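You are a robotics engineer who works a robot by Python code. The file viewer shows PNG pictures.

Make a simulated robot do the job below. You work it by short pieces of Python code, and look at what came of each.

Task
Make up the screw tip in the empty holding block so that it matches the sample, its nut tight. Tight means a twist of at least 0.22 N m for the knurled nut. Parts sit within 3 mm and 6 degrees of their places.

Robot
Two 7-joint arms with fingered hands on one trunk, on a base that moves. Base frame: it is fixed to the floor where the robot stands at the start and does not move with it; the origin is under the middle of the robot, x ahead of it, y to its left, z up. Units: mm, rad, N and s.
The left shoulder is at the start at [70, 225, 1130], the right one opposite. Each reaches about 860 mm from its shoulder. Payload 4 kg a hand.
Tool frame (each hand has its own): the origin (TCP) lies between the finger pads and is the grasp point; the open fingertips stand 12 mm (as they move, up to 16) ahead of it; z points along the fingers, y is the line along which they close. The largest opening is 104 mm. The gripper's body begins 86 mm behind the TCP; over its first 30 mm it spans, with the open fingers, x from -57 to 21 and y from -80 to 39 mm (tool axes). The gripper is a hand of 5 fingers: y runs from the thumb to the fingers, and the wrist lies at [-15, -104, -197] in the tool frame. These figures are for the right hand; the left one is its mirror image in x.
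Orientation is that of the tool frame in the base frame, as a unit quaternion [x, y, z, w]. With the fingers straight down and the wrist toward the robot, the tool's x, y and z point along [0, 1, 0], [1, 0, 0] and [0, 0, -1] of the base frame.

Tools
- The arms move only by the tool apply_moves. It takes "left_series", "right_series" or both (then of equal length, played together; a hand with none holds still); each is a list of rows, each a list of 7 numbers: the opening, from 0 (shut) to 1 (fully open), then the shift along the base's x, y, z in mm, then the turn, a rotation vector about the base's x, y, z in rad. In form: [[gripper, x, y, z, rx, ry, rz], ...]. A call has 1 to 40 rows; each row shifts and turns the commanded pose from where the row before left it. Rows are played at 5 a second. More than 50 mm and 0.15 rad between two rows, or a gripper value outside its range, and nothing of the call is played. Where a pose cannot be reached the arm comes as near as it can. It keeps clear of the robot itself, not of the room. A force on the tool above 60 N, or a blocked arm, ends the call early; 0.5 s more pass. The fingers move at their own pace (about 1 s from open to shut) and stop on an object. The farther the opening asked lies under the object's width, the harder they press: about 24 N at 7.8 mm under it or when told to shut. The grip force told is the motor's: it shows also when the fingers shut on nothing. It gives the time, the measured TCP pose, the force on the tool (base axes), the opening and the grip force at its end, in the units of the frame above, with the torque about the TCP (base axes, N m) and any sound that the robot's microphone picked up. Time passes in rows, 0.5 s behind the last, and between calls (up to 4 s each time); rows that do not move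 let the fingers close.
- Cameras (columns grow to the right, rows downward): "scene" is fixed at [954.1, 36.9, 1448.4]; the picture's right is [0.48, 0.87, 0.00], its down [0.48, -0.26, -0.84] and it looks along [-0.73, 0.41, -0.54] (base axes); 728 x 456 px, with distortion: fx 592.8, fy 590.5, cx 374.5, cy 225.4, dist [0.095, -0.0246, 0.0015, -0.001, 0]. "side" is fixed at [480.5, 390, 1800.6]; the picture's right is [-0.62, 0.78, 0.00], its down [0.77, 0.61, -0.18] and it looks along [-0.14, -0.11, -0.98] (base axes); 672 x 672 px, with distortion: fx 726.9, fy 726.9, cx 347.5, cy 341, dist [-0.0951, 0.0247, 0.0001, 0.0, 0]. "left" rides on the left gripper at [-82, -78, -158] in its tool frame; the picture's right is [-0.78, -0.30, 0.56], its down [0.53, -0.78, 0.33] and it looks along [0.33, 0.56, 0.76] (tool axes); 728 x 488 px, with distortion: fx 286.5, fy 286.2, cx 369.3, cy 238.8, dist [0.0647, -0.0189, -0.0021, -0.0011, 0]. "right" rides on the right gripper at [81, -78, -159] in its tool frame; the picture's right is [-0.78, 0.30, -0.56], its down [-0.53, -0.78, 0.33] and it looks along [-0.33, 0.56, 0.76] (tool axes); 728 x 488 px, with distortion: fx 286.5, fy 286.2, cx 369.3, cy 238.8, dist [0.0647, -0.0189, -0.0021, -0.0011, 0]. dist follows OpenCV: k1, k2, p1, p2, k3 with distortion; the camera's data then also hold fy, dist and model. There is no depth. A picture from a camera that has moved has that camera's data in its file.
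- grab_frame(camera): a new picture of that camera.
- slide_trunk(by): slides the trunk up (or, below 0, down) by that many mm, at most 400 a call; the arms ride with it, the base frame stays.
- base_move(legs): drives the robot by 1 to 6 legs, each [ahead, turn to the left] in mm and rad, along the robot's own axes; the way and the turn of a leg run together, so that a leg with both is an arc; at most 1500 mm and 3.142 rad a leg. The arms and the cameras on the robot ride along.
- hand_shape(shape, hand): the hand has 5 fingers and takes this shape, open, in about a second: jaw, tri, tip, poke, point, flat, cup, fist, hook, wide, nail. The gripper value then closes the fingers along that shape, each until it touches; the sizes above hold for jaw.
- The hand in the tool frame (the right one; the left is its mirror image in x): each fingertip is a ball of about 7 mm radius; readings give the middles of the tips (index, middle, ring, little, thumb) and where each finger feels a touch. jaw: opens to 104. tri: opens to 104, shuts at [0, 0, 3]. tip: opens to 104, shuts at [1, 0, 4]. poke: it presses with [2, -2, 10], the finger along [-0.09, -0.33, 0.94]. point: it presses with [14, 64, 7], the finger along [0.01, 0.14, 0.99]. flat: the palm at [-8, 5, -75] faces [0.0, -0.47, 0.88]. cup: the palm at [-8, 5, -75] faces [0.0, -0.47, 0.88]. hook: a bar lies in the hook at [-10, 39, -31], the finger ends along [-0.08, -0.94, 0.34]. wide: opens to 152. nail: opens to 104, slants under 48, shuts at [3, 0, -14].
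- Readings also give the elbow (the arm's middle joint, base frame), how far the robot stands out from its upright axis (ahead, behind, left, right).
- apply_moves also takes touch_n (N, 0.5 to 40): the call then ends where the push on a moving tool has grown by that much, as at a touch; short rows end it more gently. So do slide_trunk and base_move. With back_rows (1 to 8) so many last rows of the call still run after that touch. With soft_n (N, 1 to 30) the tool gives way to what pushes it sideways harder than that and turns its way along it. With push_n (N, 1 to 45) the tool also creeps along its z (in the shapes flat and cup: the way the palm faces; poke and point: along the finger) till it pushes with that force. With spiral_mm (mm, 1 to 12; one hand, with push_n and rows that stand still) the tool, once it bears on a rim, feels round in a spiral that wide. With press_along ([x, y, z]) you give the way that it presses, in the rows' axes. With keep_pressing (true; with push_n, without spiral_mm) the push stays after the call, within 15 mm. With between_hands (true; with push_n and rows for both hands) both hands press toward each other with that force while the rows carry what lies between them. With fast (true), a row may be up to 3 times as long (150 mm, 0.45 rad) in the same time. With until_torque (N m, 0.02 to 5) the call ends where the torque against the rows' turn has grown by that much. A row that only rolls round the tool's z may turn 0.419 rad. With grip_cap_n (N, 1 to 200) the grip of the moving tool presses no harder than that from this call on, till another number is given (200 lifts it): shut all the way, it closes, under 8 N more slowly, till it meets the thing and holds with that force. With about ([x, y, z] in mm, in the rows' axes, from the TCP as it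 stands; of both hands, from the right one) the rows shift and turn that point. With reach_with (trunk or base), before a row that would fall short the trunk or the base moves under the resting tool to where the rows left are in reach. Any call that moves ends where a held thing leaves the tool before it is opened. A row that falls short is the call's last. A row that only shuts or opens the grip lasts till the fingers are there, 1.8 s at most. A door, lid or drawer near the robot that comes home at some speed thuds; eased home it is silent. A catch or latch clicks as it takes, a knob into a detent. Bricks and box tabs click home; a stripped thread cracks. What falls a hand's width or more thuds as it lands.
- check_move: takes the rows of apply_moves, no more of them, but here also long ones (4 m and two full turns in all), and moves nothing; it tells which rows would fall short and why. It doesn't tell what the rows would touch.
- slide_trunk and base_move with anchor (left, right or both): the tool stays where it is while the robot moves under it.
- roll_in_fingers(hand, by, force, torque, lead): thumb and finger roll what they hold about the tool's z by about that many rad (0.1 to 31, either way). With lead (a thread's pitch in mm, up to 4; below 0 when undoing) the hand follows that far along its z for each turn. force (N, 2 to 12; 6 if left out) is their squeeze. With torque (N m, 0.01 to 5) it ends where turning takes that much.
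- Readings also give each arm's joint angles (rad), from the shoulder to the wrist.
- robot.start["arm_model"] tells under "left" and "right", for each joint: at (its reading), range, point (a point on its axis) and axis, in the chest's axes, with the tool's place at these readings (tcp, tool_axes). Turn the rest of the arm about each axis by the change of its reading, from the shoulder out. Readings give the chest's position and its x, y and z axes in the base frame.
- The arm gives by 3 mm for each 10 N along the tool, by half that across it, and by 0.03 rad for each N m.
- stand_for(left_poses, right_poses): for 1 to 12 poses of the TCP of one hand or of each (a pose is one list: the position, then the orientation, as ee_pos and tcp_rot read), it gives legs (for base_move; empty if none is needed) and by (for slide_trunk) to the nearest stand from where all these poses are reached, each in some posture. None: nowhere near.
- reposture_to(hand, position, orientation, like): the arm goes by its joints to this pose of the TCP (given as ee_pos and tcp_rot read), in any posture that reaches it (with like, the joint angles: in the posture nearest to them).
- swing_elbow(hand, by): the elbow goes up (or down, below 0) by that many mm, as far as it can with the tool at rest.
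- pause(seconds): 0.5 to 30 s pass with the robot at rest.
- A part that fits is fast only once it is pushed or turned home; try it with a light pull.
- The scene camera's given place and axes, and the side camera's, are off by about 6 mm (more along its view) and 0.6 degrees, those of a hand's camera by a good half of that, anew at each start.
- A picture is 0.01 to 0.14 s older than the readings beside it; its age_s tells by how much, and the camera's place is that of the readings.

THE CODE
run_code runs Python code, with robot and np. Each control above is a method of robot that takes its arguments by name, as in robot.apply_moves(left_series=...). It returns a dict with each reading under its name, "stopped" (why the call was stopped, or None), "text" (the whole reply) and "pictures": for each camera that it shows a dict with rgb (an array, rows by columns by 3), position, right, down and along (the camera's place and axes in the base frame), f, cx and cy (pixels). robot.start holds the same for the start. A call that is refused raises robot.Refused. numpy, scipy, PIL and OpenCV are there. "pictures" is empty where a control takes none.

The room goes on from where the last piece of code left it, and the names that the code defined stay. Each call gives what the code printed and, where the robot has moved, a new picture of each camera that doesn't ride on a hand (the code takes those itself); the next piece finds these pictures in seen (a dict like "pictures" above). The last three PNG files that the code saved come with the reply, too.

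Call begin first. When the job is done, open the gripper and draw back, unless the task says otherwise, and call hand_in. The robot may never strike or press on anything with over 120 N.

Request:
begin()

```text
The code runs in /workdir/runs/start0.
time: 0.0
left_ee_pos: [333.3, 475.8, 1174.8]
left_tcp_rot: [0.707, 0.708, 0.0, 0.0]
left_force: [-0.2, -0.1, 0.3]
left_torque: [-0.02, 0.0, 0.0]
left_grip_width: 103.5
left_grasp_force: 0.0
left_shape: jaw
left_fingertips: [[-6.0, 57.4, 2.7], [10.7, 58.8, 4.6], [28.5, 60.0, 0.1], [42.8, 57.4, -18.8], [-0.2, -59.6, 1.3]]
left_joint angles: [0.965, 2.084, -0.403, 1.948, 2.014, -1.365, 0.145]
left_elbow: [-47.0, 515.2, 1233.2]
right_ee_pos: [434.0, 80.6, 1186.3]
right_tcp_rot: [0.707, 0.707, 0.0, -0.001]
right_force: [0.2, 0.1, -0.6]
right_torque: [-0.01, -0.01, 0.02]
right_grip_width: 103.8
right_grasp_force: 0.1
right_shape: jaw
right_fingertips: [[6.0, 58.0, 3.0], [-10.5, 59.6, 3.9], [-27.5, 59.5, -0.3], [-43.3, 56.5, -19.5], [0.4, -59.0, 1.9]]
right_joint angles: [2.149, 0.093, -1.353, 1.644, -1.625, 1.785, -1.604]
right_elbow: [344.0, -235.6, 1313.3]
trunk travel left (down, up): [-625.0, 315.0]
robot x, y, heading: [4.7, -0.5, 0.005]
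stands out: [510.0, 270.0, 586.0, 308.0]
chest position: [0.6, -0.0, 1130.6]
chest axes: [[1.0, 0.0, -0.0001], [0.0, 1.0, -0.0002], [0.0001, 0.0002, 1.0]]
at 0 s; pictures: scene, side
```

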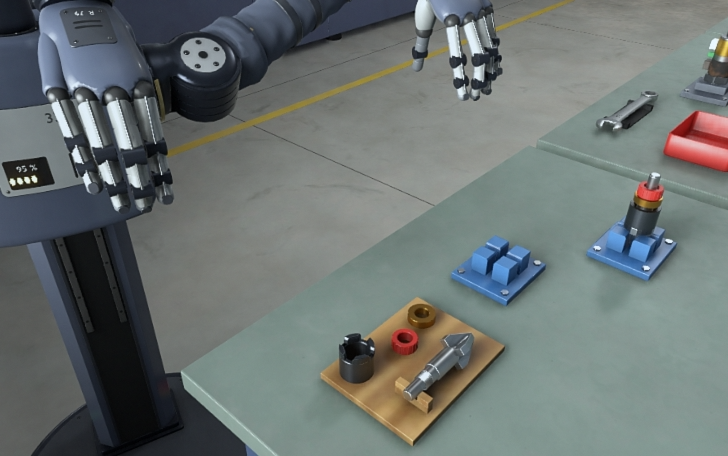

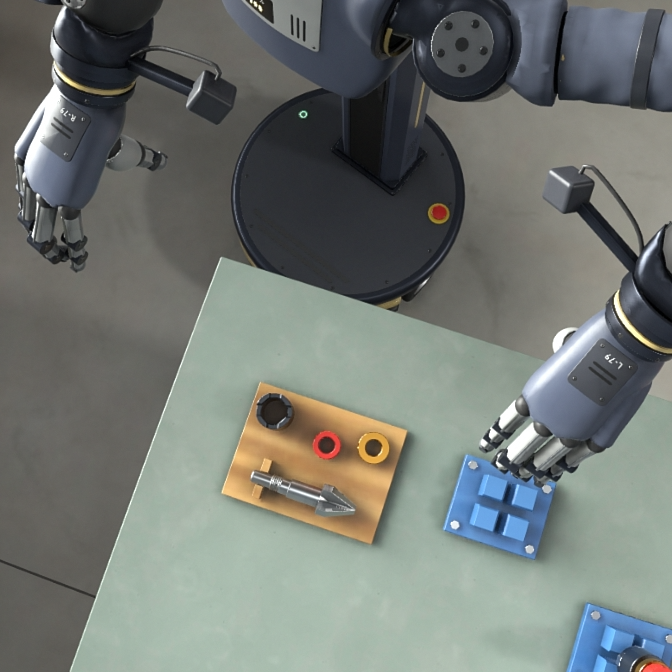

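```python
import cv2, json
from PIL import Image
print(robot.start.keys())
print(robot.start['text'])
for k,v in robot.start['pictures'].items():
    print(k,{a:(b if a!='rgb' else b.shape) for a,b in v.items()})
print(robot.start['arm_model'])
def crop(p,x0,y0,x1,y1,s,name):
    im=p['rgb'] if isinstance(p,dict) else p
    c=im[y0:y1,x0:x1]
    c=cv2.resize(c,None,fx=s,fy=s,interpolation=cv2.INTER_CUBIC)
    Image.fromarray(c).save(name)
P0=robot.start['pictures']
crop(P0['scene'],570,150,700,290,7,'a.png')
crop(P0['scene'],310,280,520,450,5,'b.png')
crop(P0['side'],210,370,420,560,5,'c.png')
```

```text
dict_keys(['stopped', 'text', 'time', 'left_ee_pos', 'left_tcp_rot', 'left_force', 'left_torque', 'left_grip_width', 'left_grasp_force', 'left_shape', 'left_fingertips', 'left_joint angles', 'left_elbow', 'right_ee_pos', 'right_tcp_rot', 'right_force', 'right_torque', 'right_grip_width', 'right_grasp_force', 'right_shape', 'right_fingertips', 'right_joint angles', 'right_elbow', 'trunk travel left (down, up)', 'robot x, y, heading', 'stands out', 'chest position', 'chest axes', 'pictures', 'arm_model'])
time: 0.0
left_ee_pos: [333.3, 475.8, 1174.8]
left_tcp_rot: [0.707, 0.708, 0.0, 0.0]
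left_force: [-0.2, -0.1, 0.3]
left_torque: [-0.02, 0.0, 0.0]
left_grip_width: 103.5
left_grasp_force: 0.0
left_shape: jaw
left_fingertips: [[-6.0, 57.4, 2.7], [10.7, 58.8, 4.6], [28.5, 60.0, 0.1], [42.8, 57.4, -18.8], [-0.2, -59.6, 1.3]]
left_joint angles: [0.965, 2.084, -0.403, 1.948, 2.014, -1.365, 0.145]
left_elbow: [-47.0, 515.2, 1233.2]
right_ee_pos: [434.0, 80.6, 1186.3]
right_tcp_rot: [0.707, 0.707, 0.0, -0.001]
right_force: [0.2, 0.1, -0.6]
right_torque: [-0.01, -0.01, 0.02]
right_grip_width: 103.8
right_grasp_force: 0.1
right_shape: jaw
right_fingertips: [[6.0, 58.0, 3.0], [-10.5, 59.6, 3.9], [-27.5, 59.5, -0.3], [-43.3, 56.5, -19.5], [0.4, -59.0, 1.9]]
right_joint angles: [2.149, 0.093, -1.353, 1.644, -1.625, 1.785, -1.604]
right_elbow: [344.0, -235.6, 1313.3]
trunk travel left (down, up): [-625.0, 315.0]
robot x, y, heading: [4.7, -0.5, 0.005]
stands out: [510.0, 270.0, 586.0, 308.0]
chest position: [0.6, -0.0, 1130.6]
chest axes: [[1.0, 0.0, -0.0001], [0.0, 1.0, -0.0002], [0.0001, 0.0002, 1.0]]
scene {'position': array([ 954.1,   36.9, 1448.4]), 'right': array([0.4848, 0.8746, 0.    ]), 'down': array([ 0.4763, -0.264 , -0.8387]), 'along': array([-0.7335,  0.4066, -0.5446]), 'f': 592.8, 'cx': 374.5, 'cy': 225.4, 'fy': 590.5, 'dist': array([ 0.095 , -0.0246,  0.0015, -0.001 ,  0.    ]), 'model': 'radial', 'age_s': 0.044, 'rgb': (456, 728, 3)}
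right {'position': array([ 355.5,  163.3, 1345. ]), 'right': array([ 0.2963, -0.7763,  0.5564]), 'down': array([-0.7772, -0.5346, -0.3319]), 'along': array([ 0.5551, -0.3341, -0.7618]), 'f': 286.5, 'cx': 369.3, 'cy': 238.8, 'fy': 286.2, 'dist': array([ 0.0647, -0.0189, -0.0021, -0.0011,  0.    ]), 'model': 'radial', 'age_s': 0.025, 'rgb': (488, 728, 3)}
left {'position': array([ 256.4,  394.3, 1334.1]), 'right': array([-0.2946, -0.7762, -0.5575]), 'down': array([-0.7768,  0.5343, -0.3333]), 'along': array([ 0.5565,  0.3349, -0.7603]), 'f': 286.5, 'cx': 369.3, 'cy': 238.8, 'fy': 286.2, 'dist': array([ 0.0647, -0.0189, -0.0021, -0.0011,  0.    ]), 'model': 'radial', 'age_s': 0.033, 'rgb': (488, 728, 3)}
side {'position': array([ 480.5,  390. , 1800.6]), 'right': array([-0.6207,  0.784 ,  0.    ]), 'down': array([ 0.7718,  0.611 , -0.176 ]), 'along': array([-0.138 , -0.1092, -0.9844]), 'f': 726.9, 'cx': 347.5, 'cy': 341.0, 'fy': 726.9, 'dist': array([-0.0951,  0.0247,  0.0001,  0.    ,  0.    ]), 'model': 'radial', 'age_s': 0.05, 'rgb': (672, 672, 3)}
{'left': {'at': [0.96552, 2.08462, -0.40265, 1.94744, 2.01446, -1.36537, 0.14451], 'range': [[-1.15192, 2.96706], [-0.40143, 2.56563], [-2.56563, 2.56563], [0.03491, 2.51327], [-2.86234, 2.86234], [-2.00713, 2.00713], [-3.00197, 3.00197]], 'point': [[69.9, 154.7, 0.1], [69.9, 224.7, 0.1], [29.8, 311.0, 27.8], [-47.5, 516.0, 103.7], [39.9, 519.6, 154.7], [228.8, 489.8, 243.3], [261.9, 489.8, 199.4]], 'axis': [[0.0, -1.0, -0.0002], [0.5688, -0.0002, 0.8225], [0.4042, -0.8708, -0.2798], [0.436, 0.4524, -0.778], [-0.8963, 0.1412, -0.4203], [-0.1147, -0.9895, -0.0878], [-0.6021, -0.001, 0.7984]], 'slides': [False, False, False, False, False, False, False], 'tcp': [333.3, 475.0, 46.1], 'tool_axes': [[-0.0002, 1.0, 0.0011], [1.0, 0.0002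, 0.0004], [0.0004, 0.0011, -1.0]]}, 'right': {'at': [2.14867, 0.09303, -1.35298, 1.6441, -1.62403, 1.78617, -1.60343], 'range': [[-1.15192, 2.96706], [-0.40143, 2.56563], [-2.56563, 2.56563], [0.03491, 2.51327], [-2.86234, 2.86234], [-2.00713, 2.00713], [-3.00197, 3.00197]], 'point': [[69.9, -155.3, 0.0], [69.9, -225.3, 0.0], [152.4, -234.5, 53.9], [344.2, -236.5, 184.1], [350.6, -140.1, 214.2], [328.8, 65.7, 254.3], [361.9, 65.8, 210.4]], 'axis': [[0.0, -1.0, -0.0002], [0.5463, 0.0002, -0.8376], [0.834, -0.093, 0.5439], [-0.5502, -0.2153, 0.8068], [-0.1031, 0.9763, 0.1902], [-0.7982, 0.0329, -0.6015], [0.6019, 0.0003, -0.7986]], 'slides': [False, False, False, False, False, False, False], 'tcp': [433.3, 80.8, 57.0], 'tool_axes': [[0.0001, 1.0, 0.0004], [1.0, -0.0001, 0.0001], [0.0001, 0.0004, -1.0]]}}
at 0 s; pictures: a.png, b.png, c.png
```

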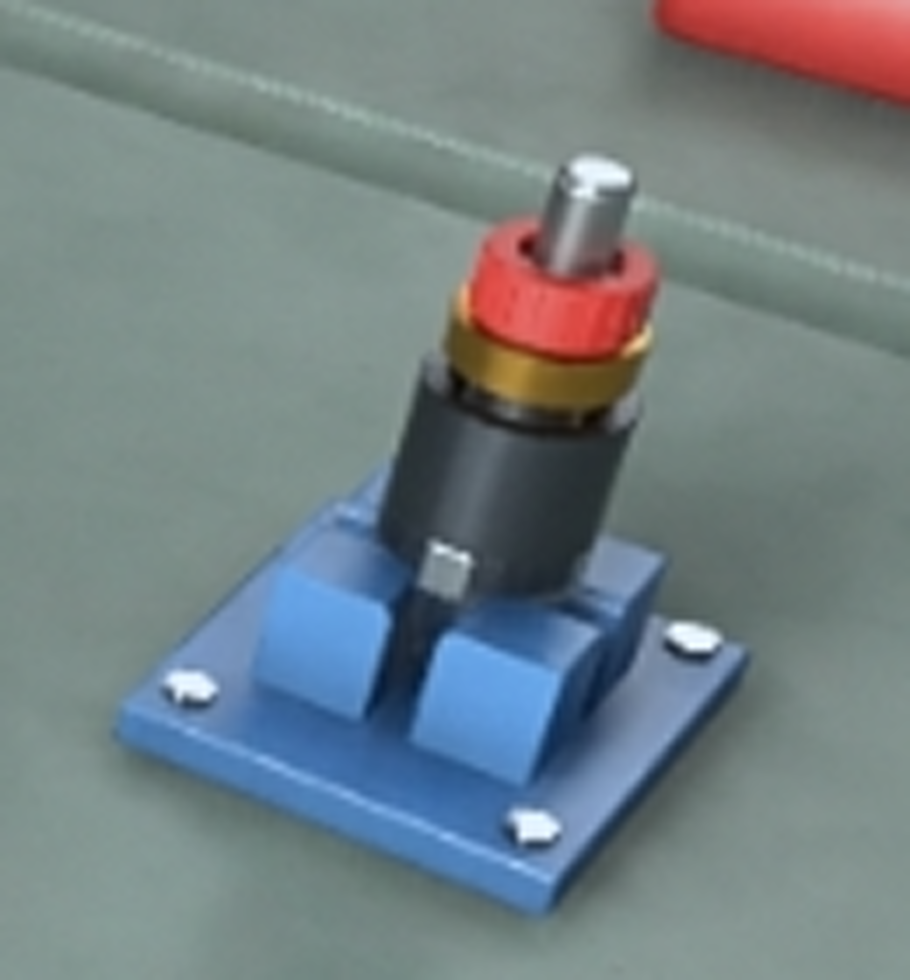

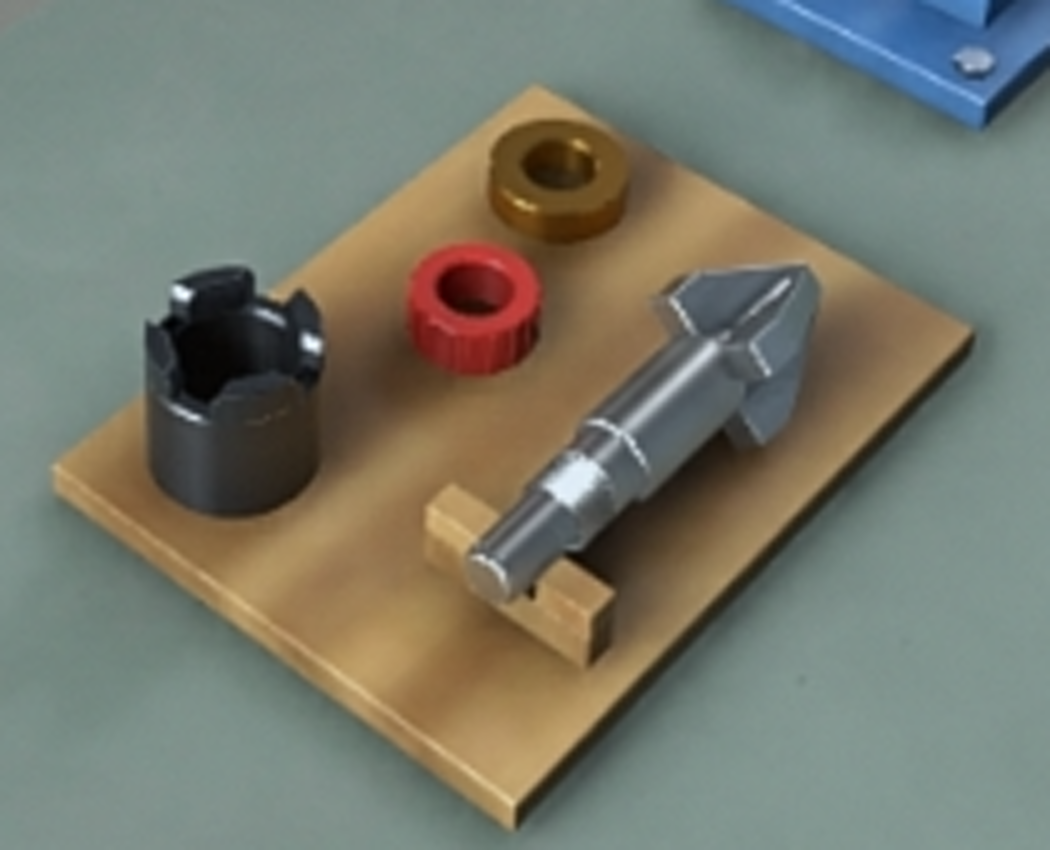

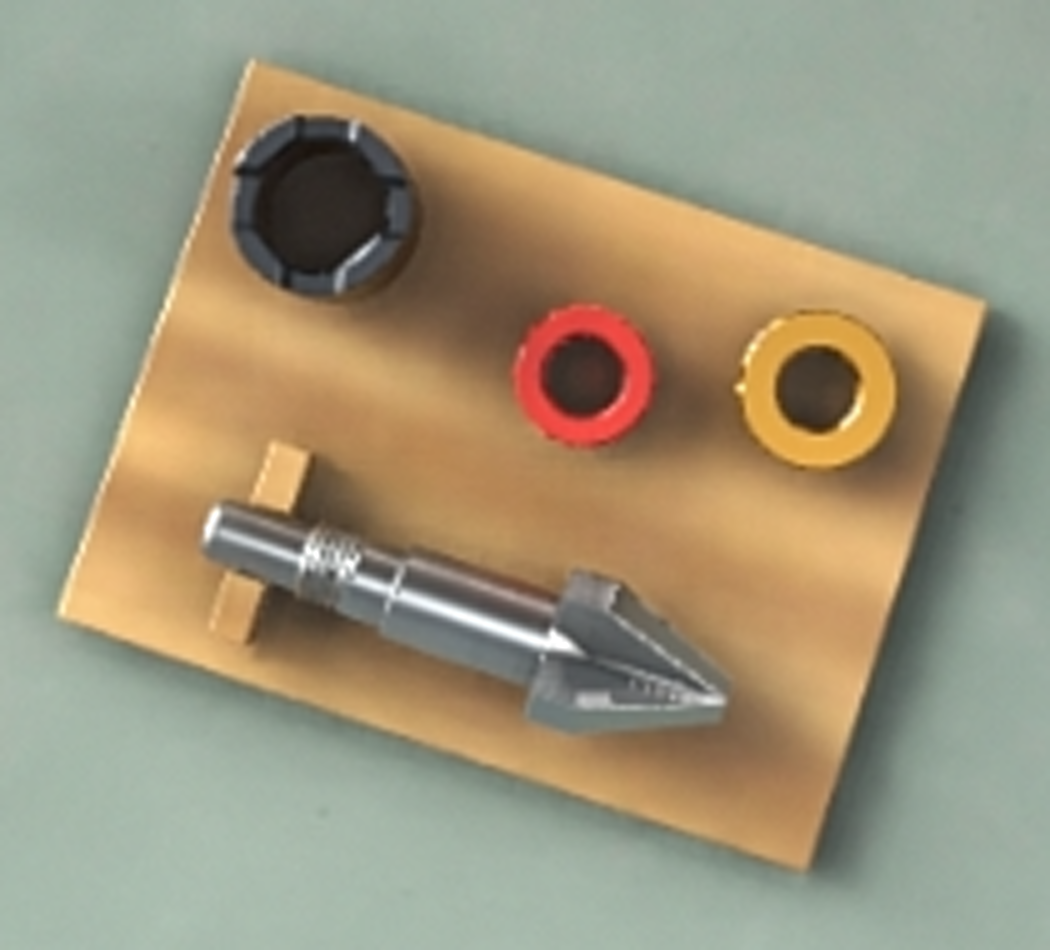

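```python
from scipy.spatial.transform import Rotation as Rot
from scipy.optimize import least_squares
np.set_printoptions(precision=3,suppress=True,linewidth=160)
def Kof(p): return np.array([[p['f'],0,p['cx']],[0,p.get('fy',p['f']),p['cy']],[0,0,1.]])
def Rof(p): return np.array([p['right'],p['down'],p['along']],float)
def ray(p,uv):
    n=cv2.undistortPointsIter(np.array([[uv]],float),Kof(p),np.array(p['dist'],float),None,None,(cv2.TERM_CRITERIA_COUNT|cv2.TERM_CRITERIA_EPS,100,1e-9))[0,0]
    d=Rof(p).T@np.array([n[0],n[1],1.]); return np.array(p['position'],float),d/np.linalg.norm(d)
def proj(p,X):
    X=np.atleast_2d(np.array(X,float))
    c=(X-np.array(p['position']))@Rof(p).T
    uv,_=cv2.projectPoints(c,np.zeros(3),np.zeros(3),Kof(p),np.array(p['dist'],float))
    return uv[:,0,:]
def onz(p,uv,z):
    o,d=ray(p,uv); return o+d*(z-o[2])/d[2]
def tri(*obs):
    A=np.zeros((3,3));b=np.zeros(3);rs=[]
    for p,uv in obs:
        o,d=ray(p,uv);M=np.eye(3)-np.outer(d,d);A+=M;b+=M@o;rs.append((o,M))
    X=np.linalg.solve(A,b)
    return X,[round(float(np.linalg.norm(M@(X-o))),1) for o,M in rs]
sc,sd=P0['scene'],P0['side']
def S(x,y): return (310+(x+.5)/5-.5,280+(y+.5)/5-.5)
def D(x,y): return (210+(x+.5)/5-.5,370+(y+.5)/5-.5)
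for n,a,b in [('tray1',S(53,465),D(253,60)),('tray2',S(537,86),D(987,302)),('tray3',S(975,328),D(808,872)),('tray4',S(513,803),D(58,613)),
  ('nut',S(476,287),D(583,375)),('brass',S(558,163),D(820,389)),('ring',S(234,335),D(322,205)),('shankend',S(490,577),D(211,528)),('tip',S(812,275),D(725,703))]:
    print(n,*tri((sc,a),(sd,b)))
print('table corner',tri((sc,(181,372)),(sd,(221,257))))
Image.fromarray(P0['left']['rgb']).save('a.png');Image.fromarray(P0['right']['rgb']).save('b.png')
crop(sc,440,220,560,320,8,'c.png')
```

```text
tray1 [461.471 233.42  886.134] [1.0, 1.0]
tray2 [395.04  417.658 885.721] [0.4, 0.4]
tray3 [532.458 468.28  883.077] [0.3, 0.3]
tray4 [598.821 282.918 882.984] [0.9, 0.9]
nut [471.879 349.793 901.217] [0.2, 0.2]
brass [438.172 397.426 897.701] [0.4, 0.4]
ring [479.133 275.722 925.503] [0.8, 0.8]
shankend [557.17  301.693 903.424] [0.6, 0.6]
tip [512.683 426.605 904.489] [0.5, 0.5]
table corner (array([365.804,  84.848, 877.078]), [1.4, 1.4])
at 0 s; pictures: a.png, b.png, c.png
```

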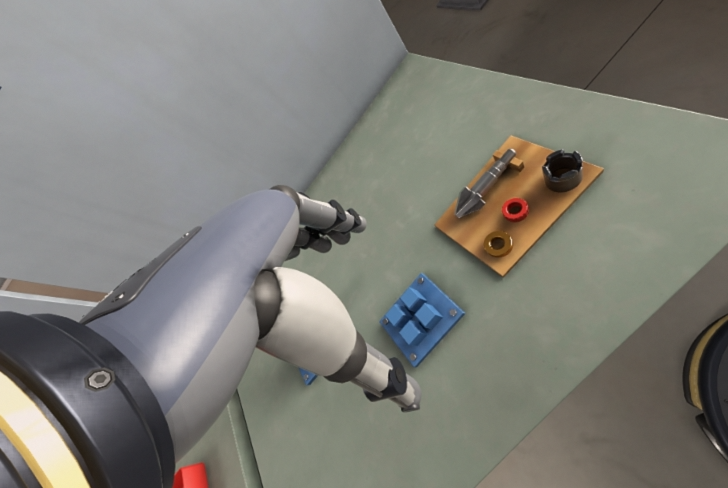

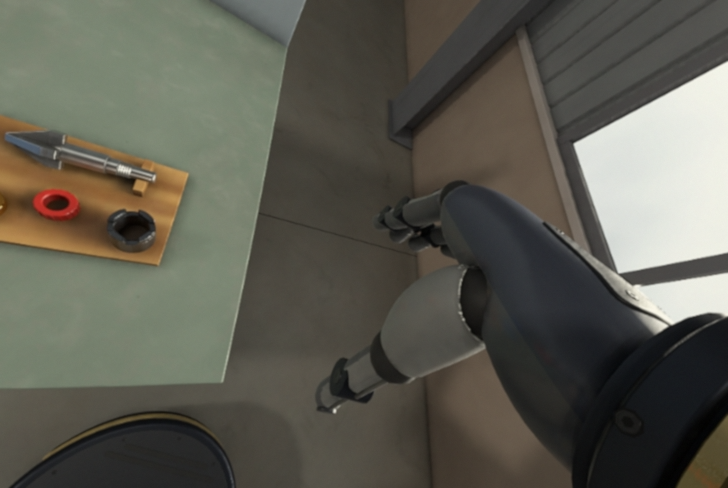

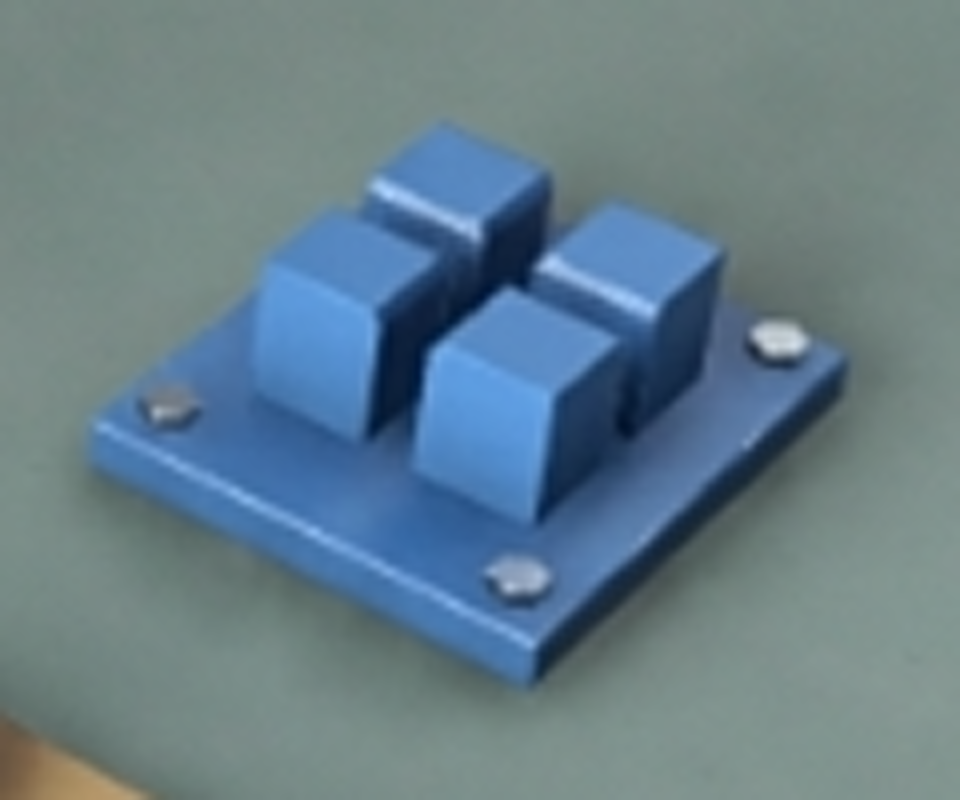

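```python
def B(x,y): return (440+(x+.5)/8-.5,220+(y+.5)/8-.5)
def A_(x,y): return (570+(x+.5)/7-.5,150+(y+.5)/7-.5)
crop(sd,430,440,570,570,7,'a.png')
crop(sd,560,590,672,672,8,'b.png')
for n,a,b in [('b1',B(90,422),(466,453)),('b2',B(533,645),(443,529)),('b3',B(848,355),(535,559)),('s1',A_(118,712),(587,602))]:
    print(n,*tri((sc,a),(sd,b)))
for n,a in [('s1',A_(118,712)),('s2',A_(548,880)),('s3',A_(750,650))]: print(n,onz(sc,a,885))
crop(P0['left'],420,120,620,290,5,'c.png')
```

```text
b1 [372.488 493.261 887.773] [0.7, 0.7]
b2 [463.816 526.853 885.93 ] [0.3, 0.3]
b3 [422.911 639.231 884.511] [0.5, 0.5]
s1 [425.417 723.014 881.898] [1.1, 1.1]
s1 [428.865 720.345 885.   ]
s2 [518.628 753.628 885.   ]
s3 [479.839 866.199 885.   ]
at 0 s; pictures: a.png, b.png, c.png
```

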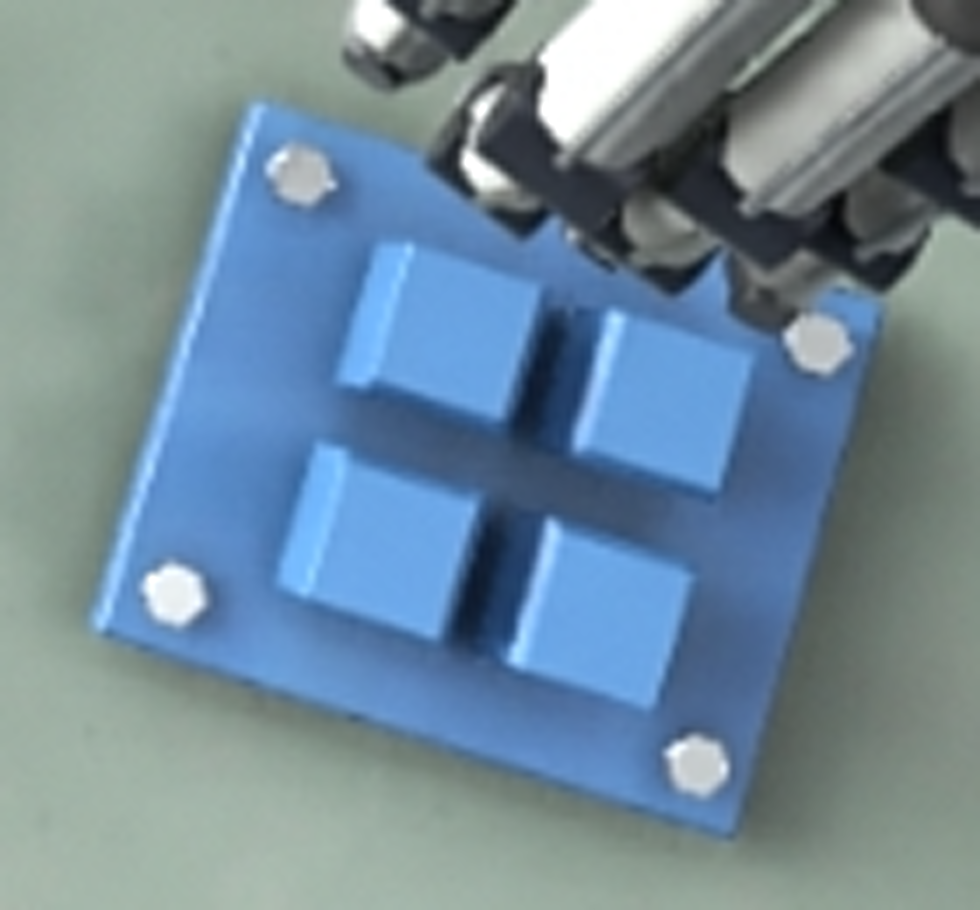

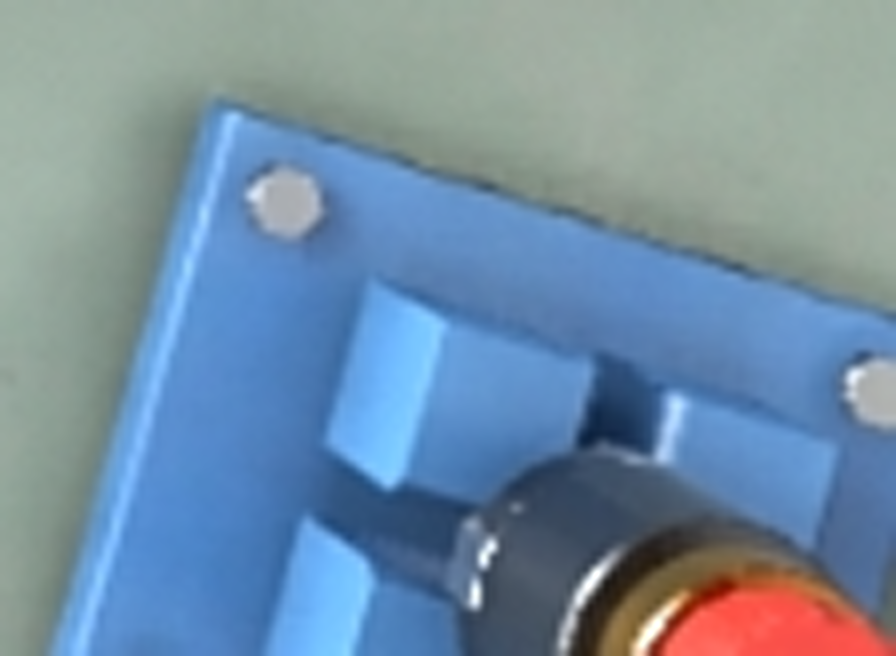

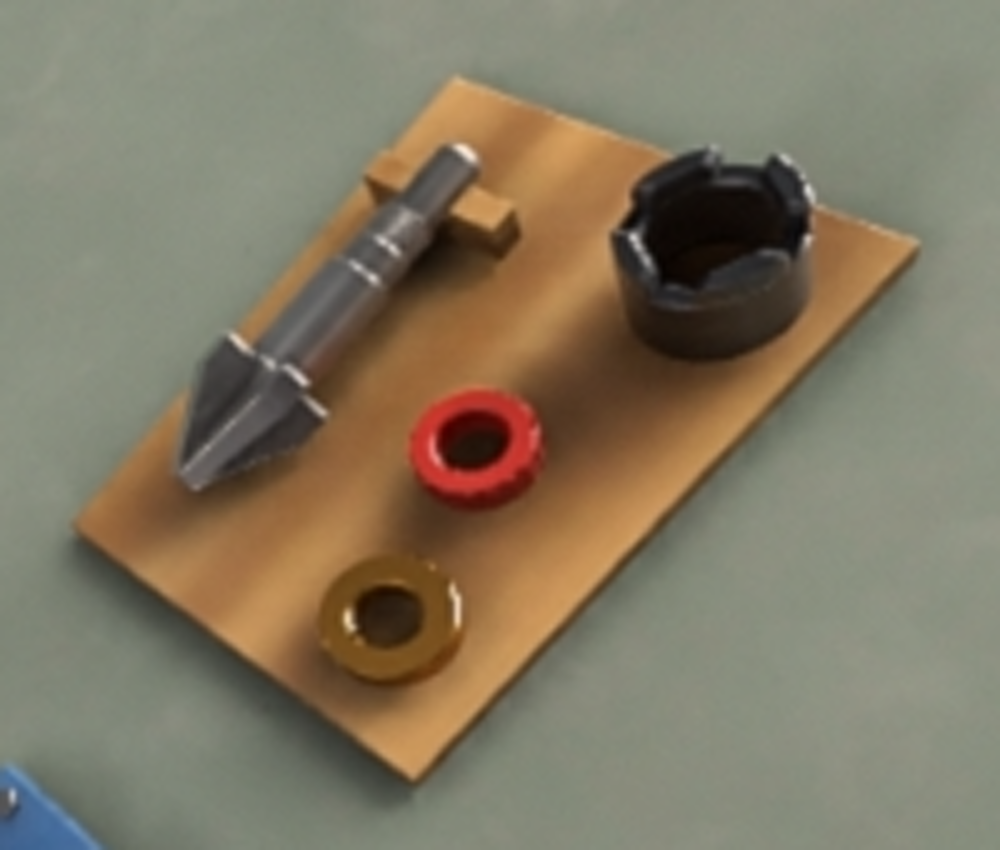

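```python
last=dict(robot.start)
def upd(r):
    global last
    for k,v in r.items():
        if k!='pictures': last[k]=v
    return r
def pose(h): return np.array(last[h+'_ee_pos'],float),Rot.from_quat(last[h+'_tcp_rot']).as_matrix()
G={'left':1.0,'right':1.0}
def rows_to(h,p,R,g=None,step=30,astep=0.1,frm=None,n=None):
    p0,R0=frm if frm is not None else pose(h)
    dp=np.array(p,float)-p0; rv=Rot.from_matrix(R@R0.T).as_rotvec()
    if n is None: n=int(max(1,np.ceil(np.linalg.norm(dp)/step),np.ceil(np.linalg.norm(rv)/astep)))
    g=G[h] if g is None else g
    return [[float(g),*map(float,dp/n),*map(float,rv/n)] for _ in range(n)]
def rep(h):
    p,R=pose(h)
    print(h,'pos',p,'z',R[:,2],'y',R[:,1],'F',last[h+'_force'],'T',last[h+'_torque'],'w',last[h+'_grip_width'],'gf',last[h+'_grasp_force'],'stopped',last.get('stopped'))
def play(h,rows,quiet=False,**kw):
    r=None
    for i in range(0,len(rows),40):
        r=upd(robot.apply_moves(**{h+'_series':rows[i:i+40]},**kw))
        if r['stopped']: break
    G[h]=rows[-1][0]
    if not quiet: rep(h)
    return r
def goto(h,p,R=None,g=None,step=30,astep=0.1,quiet=False,**kw):
    if R is None: R=pose(h)[1]
    return play(h,rows_to(h,p,R,g,step,astep),quiet,**kw)
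def Rz(a): return Rot.from_rotvec([0,0,a]).as_matrix()
def RV(ax,a): ax=np.array(ax,float); return Rot.from_rotvec(ax/np.linalg.norm(ax)*a).as_matrix()
RD=np.array([[0,1,0],[1,0,0],[0,0,-1.]]).T
def q(R): return [float(x) for x in Rot.from_matrix(R).as_quat()]
def grab(c):
    r=robot.grab_frame(camera=c); return r['pictures'][c]
TH=0.345
V=np.array([np.cos(TH),np.sin(TH),0]);U=np.array([-np.sin(TH),np.cos(TH),0]);Z=np.array([0,0,1.])
def E(x,y): return (430+(x+.5)/7-.5,440+(y+.5)/7-.5)
for n,a,b in [('p1',B(265,262),E(412,243)),('p2',B(553,388),E(305,598)),('p3',B(724,255),E(655,708)),('p4',B(445,120),E(754,354)),
   ('bolt',B(167,403),E(301,175)),('bolt',B(519,574),E(175,595)),('bolt',B(779,340),E(697,765))]:
    print(n,*tri((sc,a),(sd,b)))
r=robot.check_move(left_series=rows_to('left',[400,600,1100],Rz(TH)@RD))
print(r['text']); print(r.keys())
r=robot.grab_frame(camera='left'); print(r.keys(), r['text'])
```

```text
p1 [379.711 526.264 918.948] [0.6, 0.6]
p2 [438.659 547.214 920.244] [0.3, 0.3]
p3 [416.735 606.947 916.008] [0.9, 0.9]
p4 [359.275 584.444 920.878] [1.5, 1.5]
bolt [378.834 507.332 891.388] [0.0, 0.0]
bolt [450.764 534.038 890.254] [0.1, 0.1]
bolt [417.999 624.794 890.135] [0.6, 0.6]
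every row is in reach
left fingertips at the last pose, as now bent (base frame): [[457.0, 613.0, 1098.0], [452.0, 630.0, 1097.0], [447.0, 646.0, 1101.0], [439.0, 659.0, 1120.0], [345.0, 580.0, 1099.0]]
dict_keys(['stopped', 'text', 'every row is in reach', 'left fingertips at the last pose, as now bent (base frame)', 'pictures'])
dict_keys(['stopped', 'text', 'taken', 'pictures']) taken
at 0 s; pictures: scene, side
```

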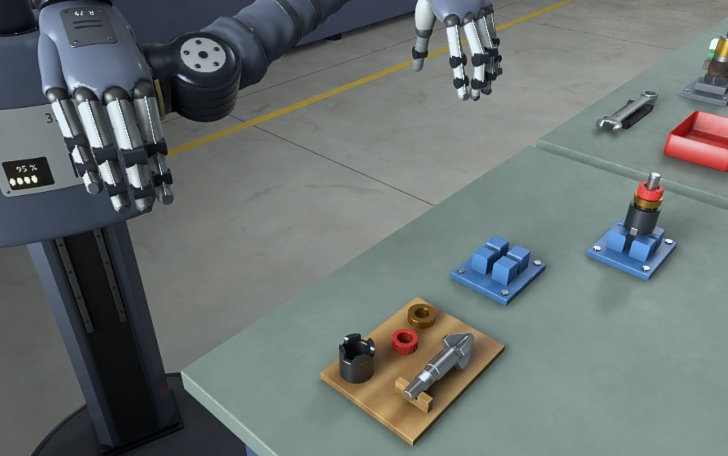

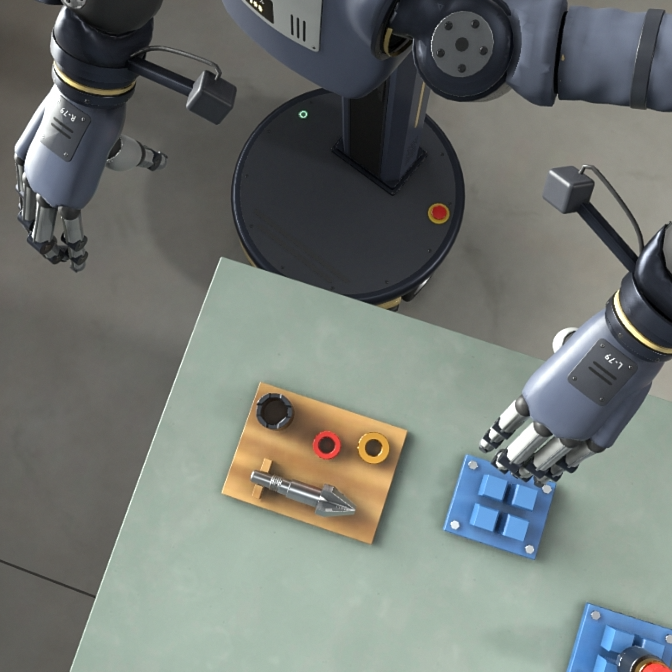

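```python
views=[]
def snap(c,name=None):
    p=grab(c); p=dict(p); p['cam']=c
    if c in('left','right'): p['tcp']=pose(c)
    views.append(p)
    if name: Image.fromarray(p['rgb']).save(name)
    return p
print('sample top',tri((sc,A_(597,177)),(P0['left'],(0,0)))[0]*0, onz(sc,A_(597,177),1019))
r=goto('left',[400,600,1080],Rz(TH)@RD)
print(r['text'])
snap('left','a.png')
r=goto('left',[440,470,1000],Rz(TH)@RD)
snap('left','b.png')
r=goto('left',[500,460,960],Rz(TH)@RD)
snap('left','c.png')
```

```text
sample top [0. 0. 0.] [ 457.053  793.62  1019.   ]
left pos [ 401.5  600.5 1079.8] z [ 0.003  0.005 -1.   ] y [0.941 0.339 0.005] F [-0.6, -0.3, 0.0] T [-0.03, 0.03, 0.01] w 103.5 gf 0.0 stopped None
time: 1.9
left_ee_pos: [401.5, 600.5, 1079.8]
left_tcp_rot: [0.575, 0.818, 0.003, 0.0]
left_force: [-0.6, -0.3, 0.0]
left_torque: [-0.03, 0.03, 0.01]
left_grip_width: 103.5
left_grasp_force: 0.0
left_shape: jaw
left_fingertips: [[-6.0, 57.4, 2.7], [10.7, 58.8, 4.6], [28.5, 60.0, 0.1], [42.8, 57.4, -18.8], [-0.2, -59.6, 1.3]]
left_joint angles: [0.831, 1.963, -0.649, 1.731, 1.691, -1.115, 0.29]
left_elbow: [-3.6, 540.3, 1219.2]
right_ee_pos: [433.7, 80.3, 1186.6]
right_tcp_rot: [0.707, 0.707, 0.0, -0.001]
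right_force: [-0.1, 0.0, 0.6]
right_torque: [0.02, -0.01, -0.03]
right_grip_width: 103.8
right_grasp_force: 0.2
right_shape: jaw
right_fingertips: [[6.0, 58.0, 3.0], [-10.5, 59.6, 3.9], [-27.5, 59.5, -0.3], [-43.3, 56.5, -19.5], [0.4, -59.0, 1.9]]
right_joint angles: [2.149, 0.093, -1.353, 1.644, -1.623, 1.785, -1.604]
right_elbow: [344.0, -235.6, 1313.3]
left joints allow a turn about the tool's z of: [1.396, -3.142]
trunk travel left (down, up): [-625.0, 315.0]
robot x, y, heading: [4.7, -0.5, 0.005]
stands out: [509.0, 270.0, 669.0, 308.0]
chest position: [0.3, -0.3, 1130.6]
chest axes: [[1.0, 0.0, 0.0002], [0.0, 1.0, 0.0001], [-0.0002, -0.0001, 1.0]]
left pos [ 439.5  470.6 1002. ] z [-0.003 -0.    -1.   ] y [ 0.941  0.339 -0.003] F [-0.5, 0.0, -0.5] T [0.03, 0.0, 0.01] w 103.5 gf 0.0 stopped None
left pos [498.  458.8 960.8] z [-0.001 -0.002 -1.   ] y [ 0.941  0.339 -0.002] F [0.6, -0.6, 0.6] T [-0.03, 0.0, -0.02] w 103.5 gf 0.0 stopped None
at 5 s; pictures: scene, side, a.png, b.png, c.png
```

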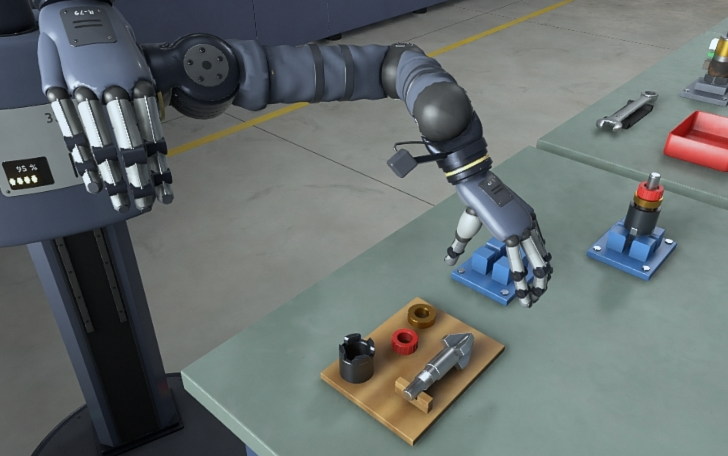

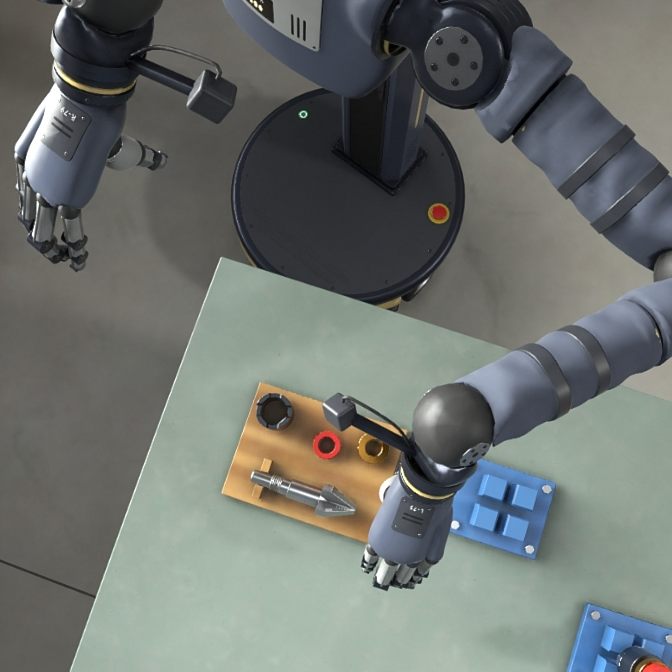

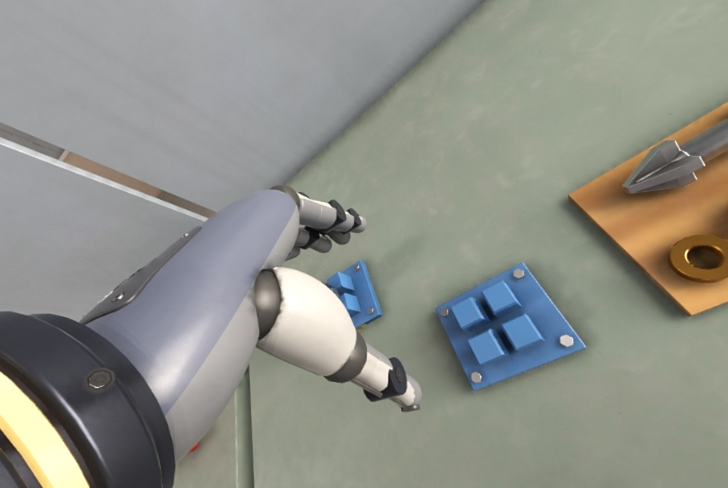

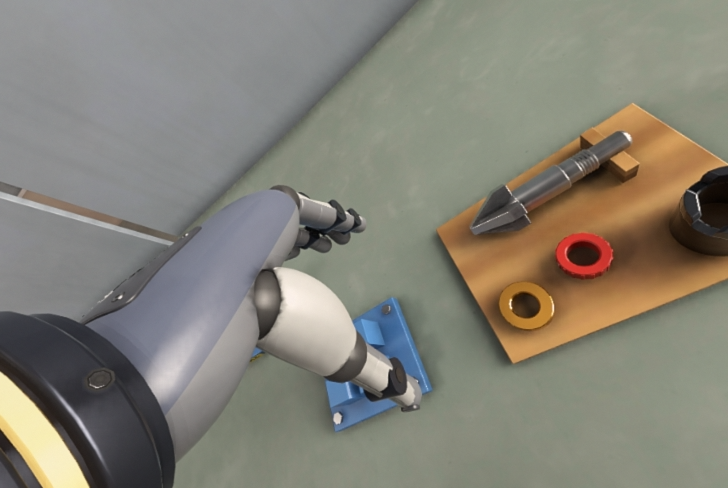

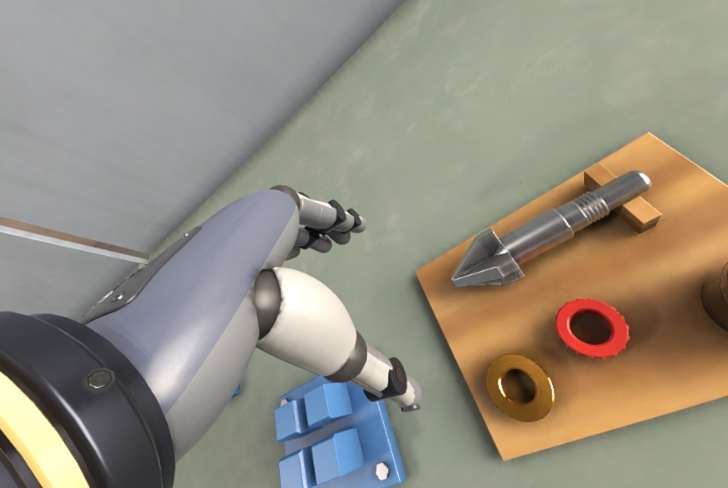

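```python
crop(views[2],440,150,670,310,5,'a.png')
crop(views[2],470,280,650,440,6,'b.png')
crop(views[1],455,110,650,250,6,'c.png')
r=upd(robot.pause(seconds=0.5)); rep('left')
goto('left',[500,460,1020],Rz(TH)@RD)
for s in ['tri','tip','nail','jaw']:
    r=upd(robot.hand_shape(shape=s,hand='left')); print(s,r['left_fingertips'],r['left_grip_width'])
    for g in [0.6,0.42,0.2]:
        r=play('left',[[g,0,0,0,0,0,0]],quiet=True); print('  ',g,r['left_fingertips'],r['left_grip_width'])
    play('left',[[1,0,0,0,0,0,0]],quiet=True)
rep('left')
```

```text
left pos [498.2 458.8 960.6] z [-0.002 -0.003 -1.   ] y [ 0.941  0.337 -0.003] F [0.0, 0.1, 0.3] T [0.0, -0.01, -0.02] w 103.5 gf 0.1 stopped None
left pos [ 501.   459.5 1021.7] z [-0.002 -0.003 -1.   ] y [ 0.941  0.337 -0.003] F [-0.6, -0.3, -0.4] T [0.01, -0.01, -0.01] w 103.5 gf 0.1 stopped None
tri [[-8.0, 58.0, 2.8], [8.8, 58.9, 3.5], [24.4, -7.1, -52.5], [36.3, -9.1, -55.1], [-0.2, -59.6, 1.3]] 102.1
   0.6 [[-8.9, 36.5, 3.4], [9.0, 38.1, 4.6], [25.4, -6.8, -55.4], [36.3, -9.2, -61.4], [0.3, -37.2, 3.1]] 59.9
   0.42 [[-8.7, 29.1, 4.1], [8.7, 29.4, 3.1], [25.4, -6.8, -55.4], [36.0, -8.5, -60.8], [0.4, -28.2, 3.3]] 44.3
   0.2 [[-8.5, 16.7, 4.6], [8.9, 17.0, 4.3], [25.4, -6.8, -55.4], [36.1, -8.3, -61.8], [-0.1, -17.9, 3.2]] 20.0
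tip [[-0.1, 55.2, 2.6], [8.8, -3.0, -44.7], [25.4, -6.8, -55.4], [36.1, -8.3, -61.8], [-0.2, -59.0, 1.2]] 93.6
   0.6 [[0.5, 38.4, 4.7], [8.7, -4.3, -47.1], [25.4, -6.8, -55.4], [36.1, -8.3, -61.8], [0.2, -39.4, 3.4]] 61.7
   0.42 [[0.5, 29.8, 4.7], [8.7, -4.3, -47.1], [25.4, -6.8, -55.4], [36.1, -8.3, -61.8], [0.1, -29.8, 3.3]] 42.7
   0.2 [[-1.5, 12.0, 1.8], [8.8, -4.2, -47.6], [25.1, -7.0, -56.1], [37.4, -8.2, -62.5], [-1.4, -10.3, 2.5]] 19.2
nail [[0.3, 57.7, 1.2], [8.9, -4.6, -47.3], [25.3, -7.4, -55.1], [37.1, -8.9, -62.2], [-0.8, -60.2, 1.3]] 99.0
   0.6 [[0.4, 29.7, 0.1], [9.0, -4.7, -51.4], [24.3, -7.0, -59.5], [36.3, -8.2, -65.1], [-0.4, -29.2, -5.0]] 65.3
   0.42 [[-0.6, 28.7, -14.4], [9.2, -3.7, -46.7], [25.3, -7.1, -56.4], [37.4, -8.0, -61.4], [-0.8, -28.3, -14.0]] 43.1
   0.2 [[-3.1, 17.0, -14.1], [9.2, -3.7, -46.7], [25.3, -7.1, -56.4], [36.1, -8.0, -61.9], [-2.8, -18.4, -15.2]] 19.9
jaw [[-6.5, 53.1, 3.8], [10.5, 54.9, 3.7], [27.1, 51.9, 1.2], [43.9, 49.7, -14.7], [-0.6, -58.8, 0.8]] 95.2
   0.6 [[-6.2, 38.7, 4.0], [11.2, 37.5, 3.4], [26.4, 39.3, -0.3], [41.2, 32.9, -9.7], [0.0, -38.8, 3.3]] 61.6
   0.42 [[-6.7, 27.9, 4.4], [11.8, 28.7, 3.4], [27.0, 30.0, 0.4], [43.0, 31.7, -13.1], [-0.6, -28.2, 2.8]] 44.0
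   0.2 [[-5.6, 16.7, 4.0], [11.3, 17.2, 3.5], [27.2, 18.6, 0.3], [42.2, 21.3, -11.3], [-0.1, -17.1, 3.2]] 21.0
left pos [ 501.   459.6 1021.4] z [-0.004 -0.002 -1.   ] y [ 0.941  0.339 -0.004] F [-0.7, -0.3, 0.1] T [0.01, 0.01, -0.01] w 97.3 gf 0.1 stopped None
at 48 s; pictures: scene, side, a.png, b.png, c.png
```

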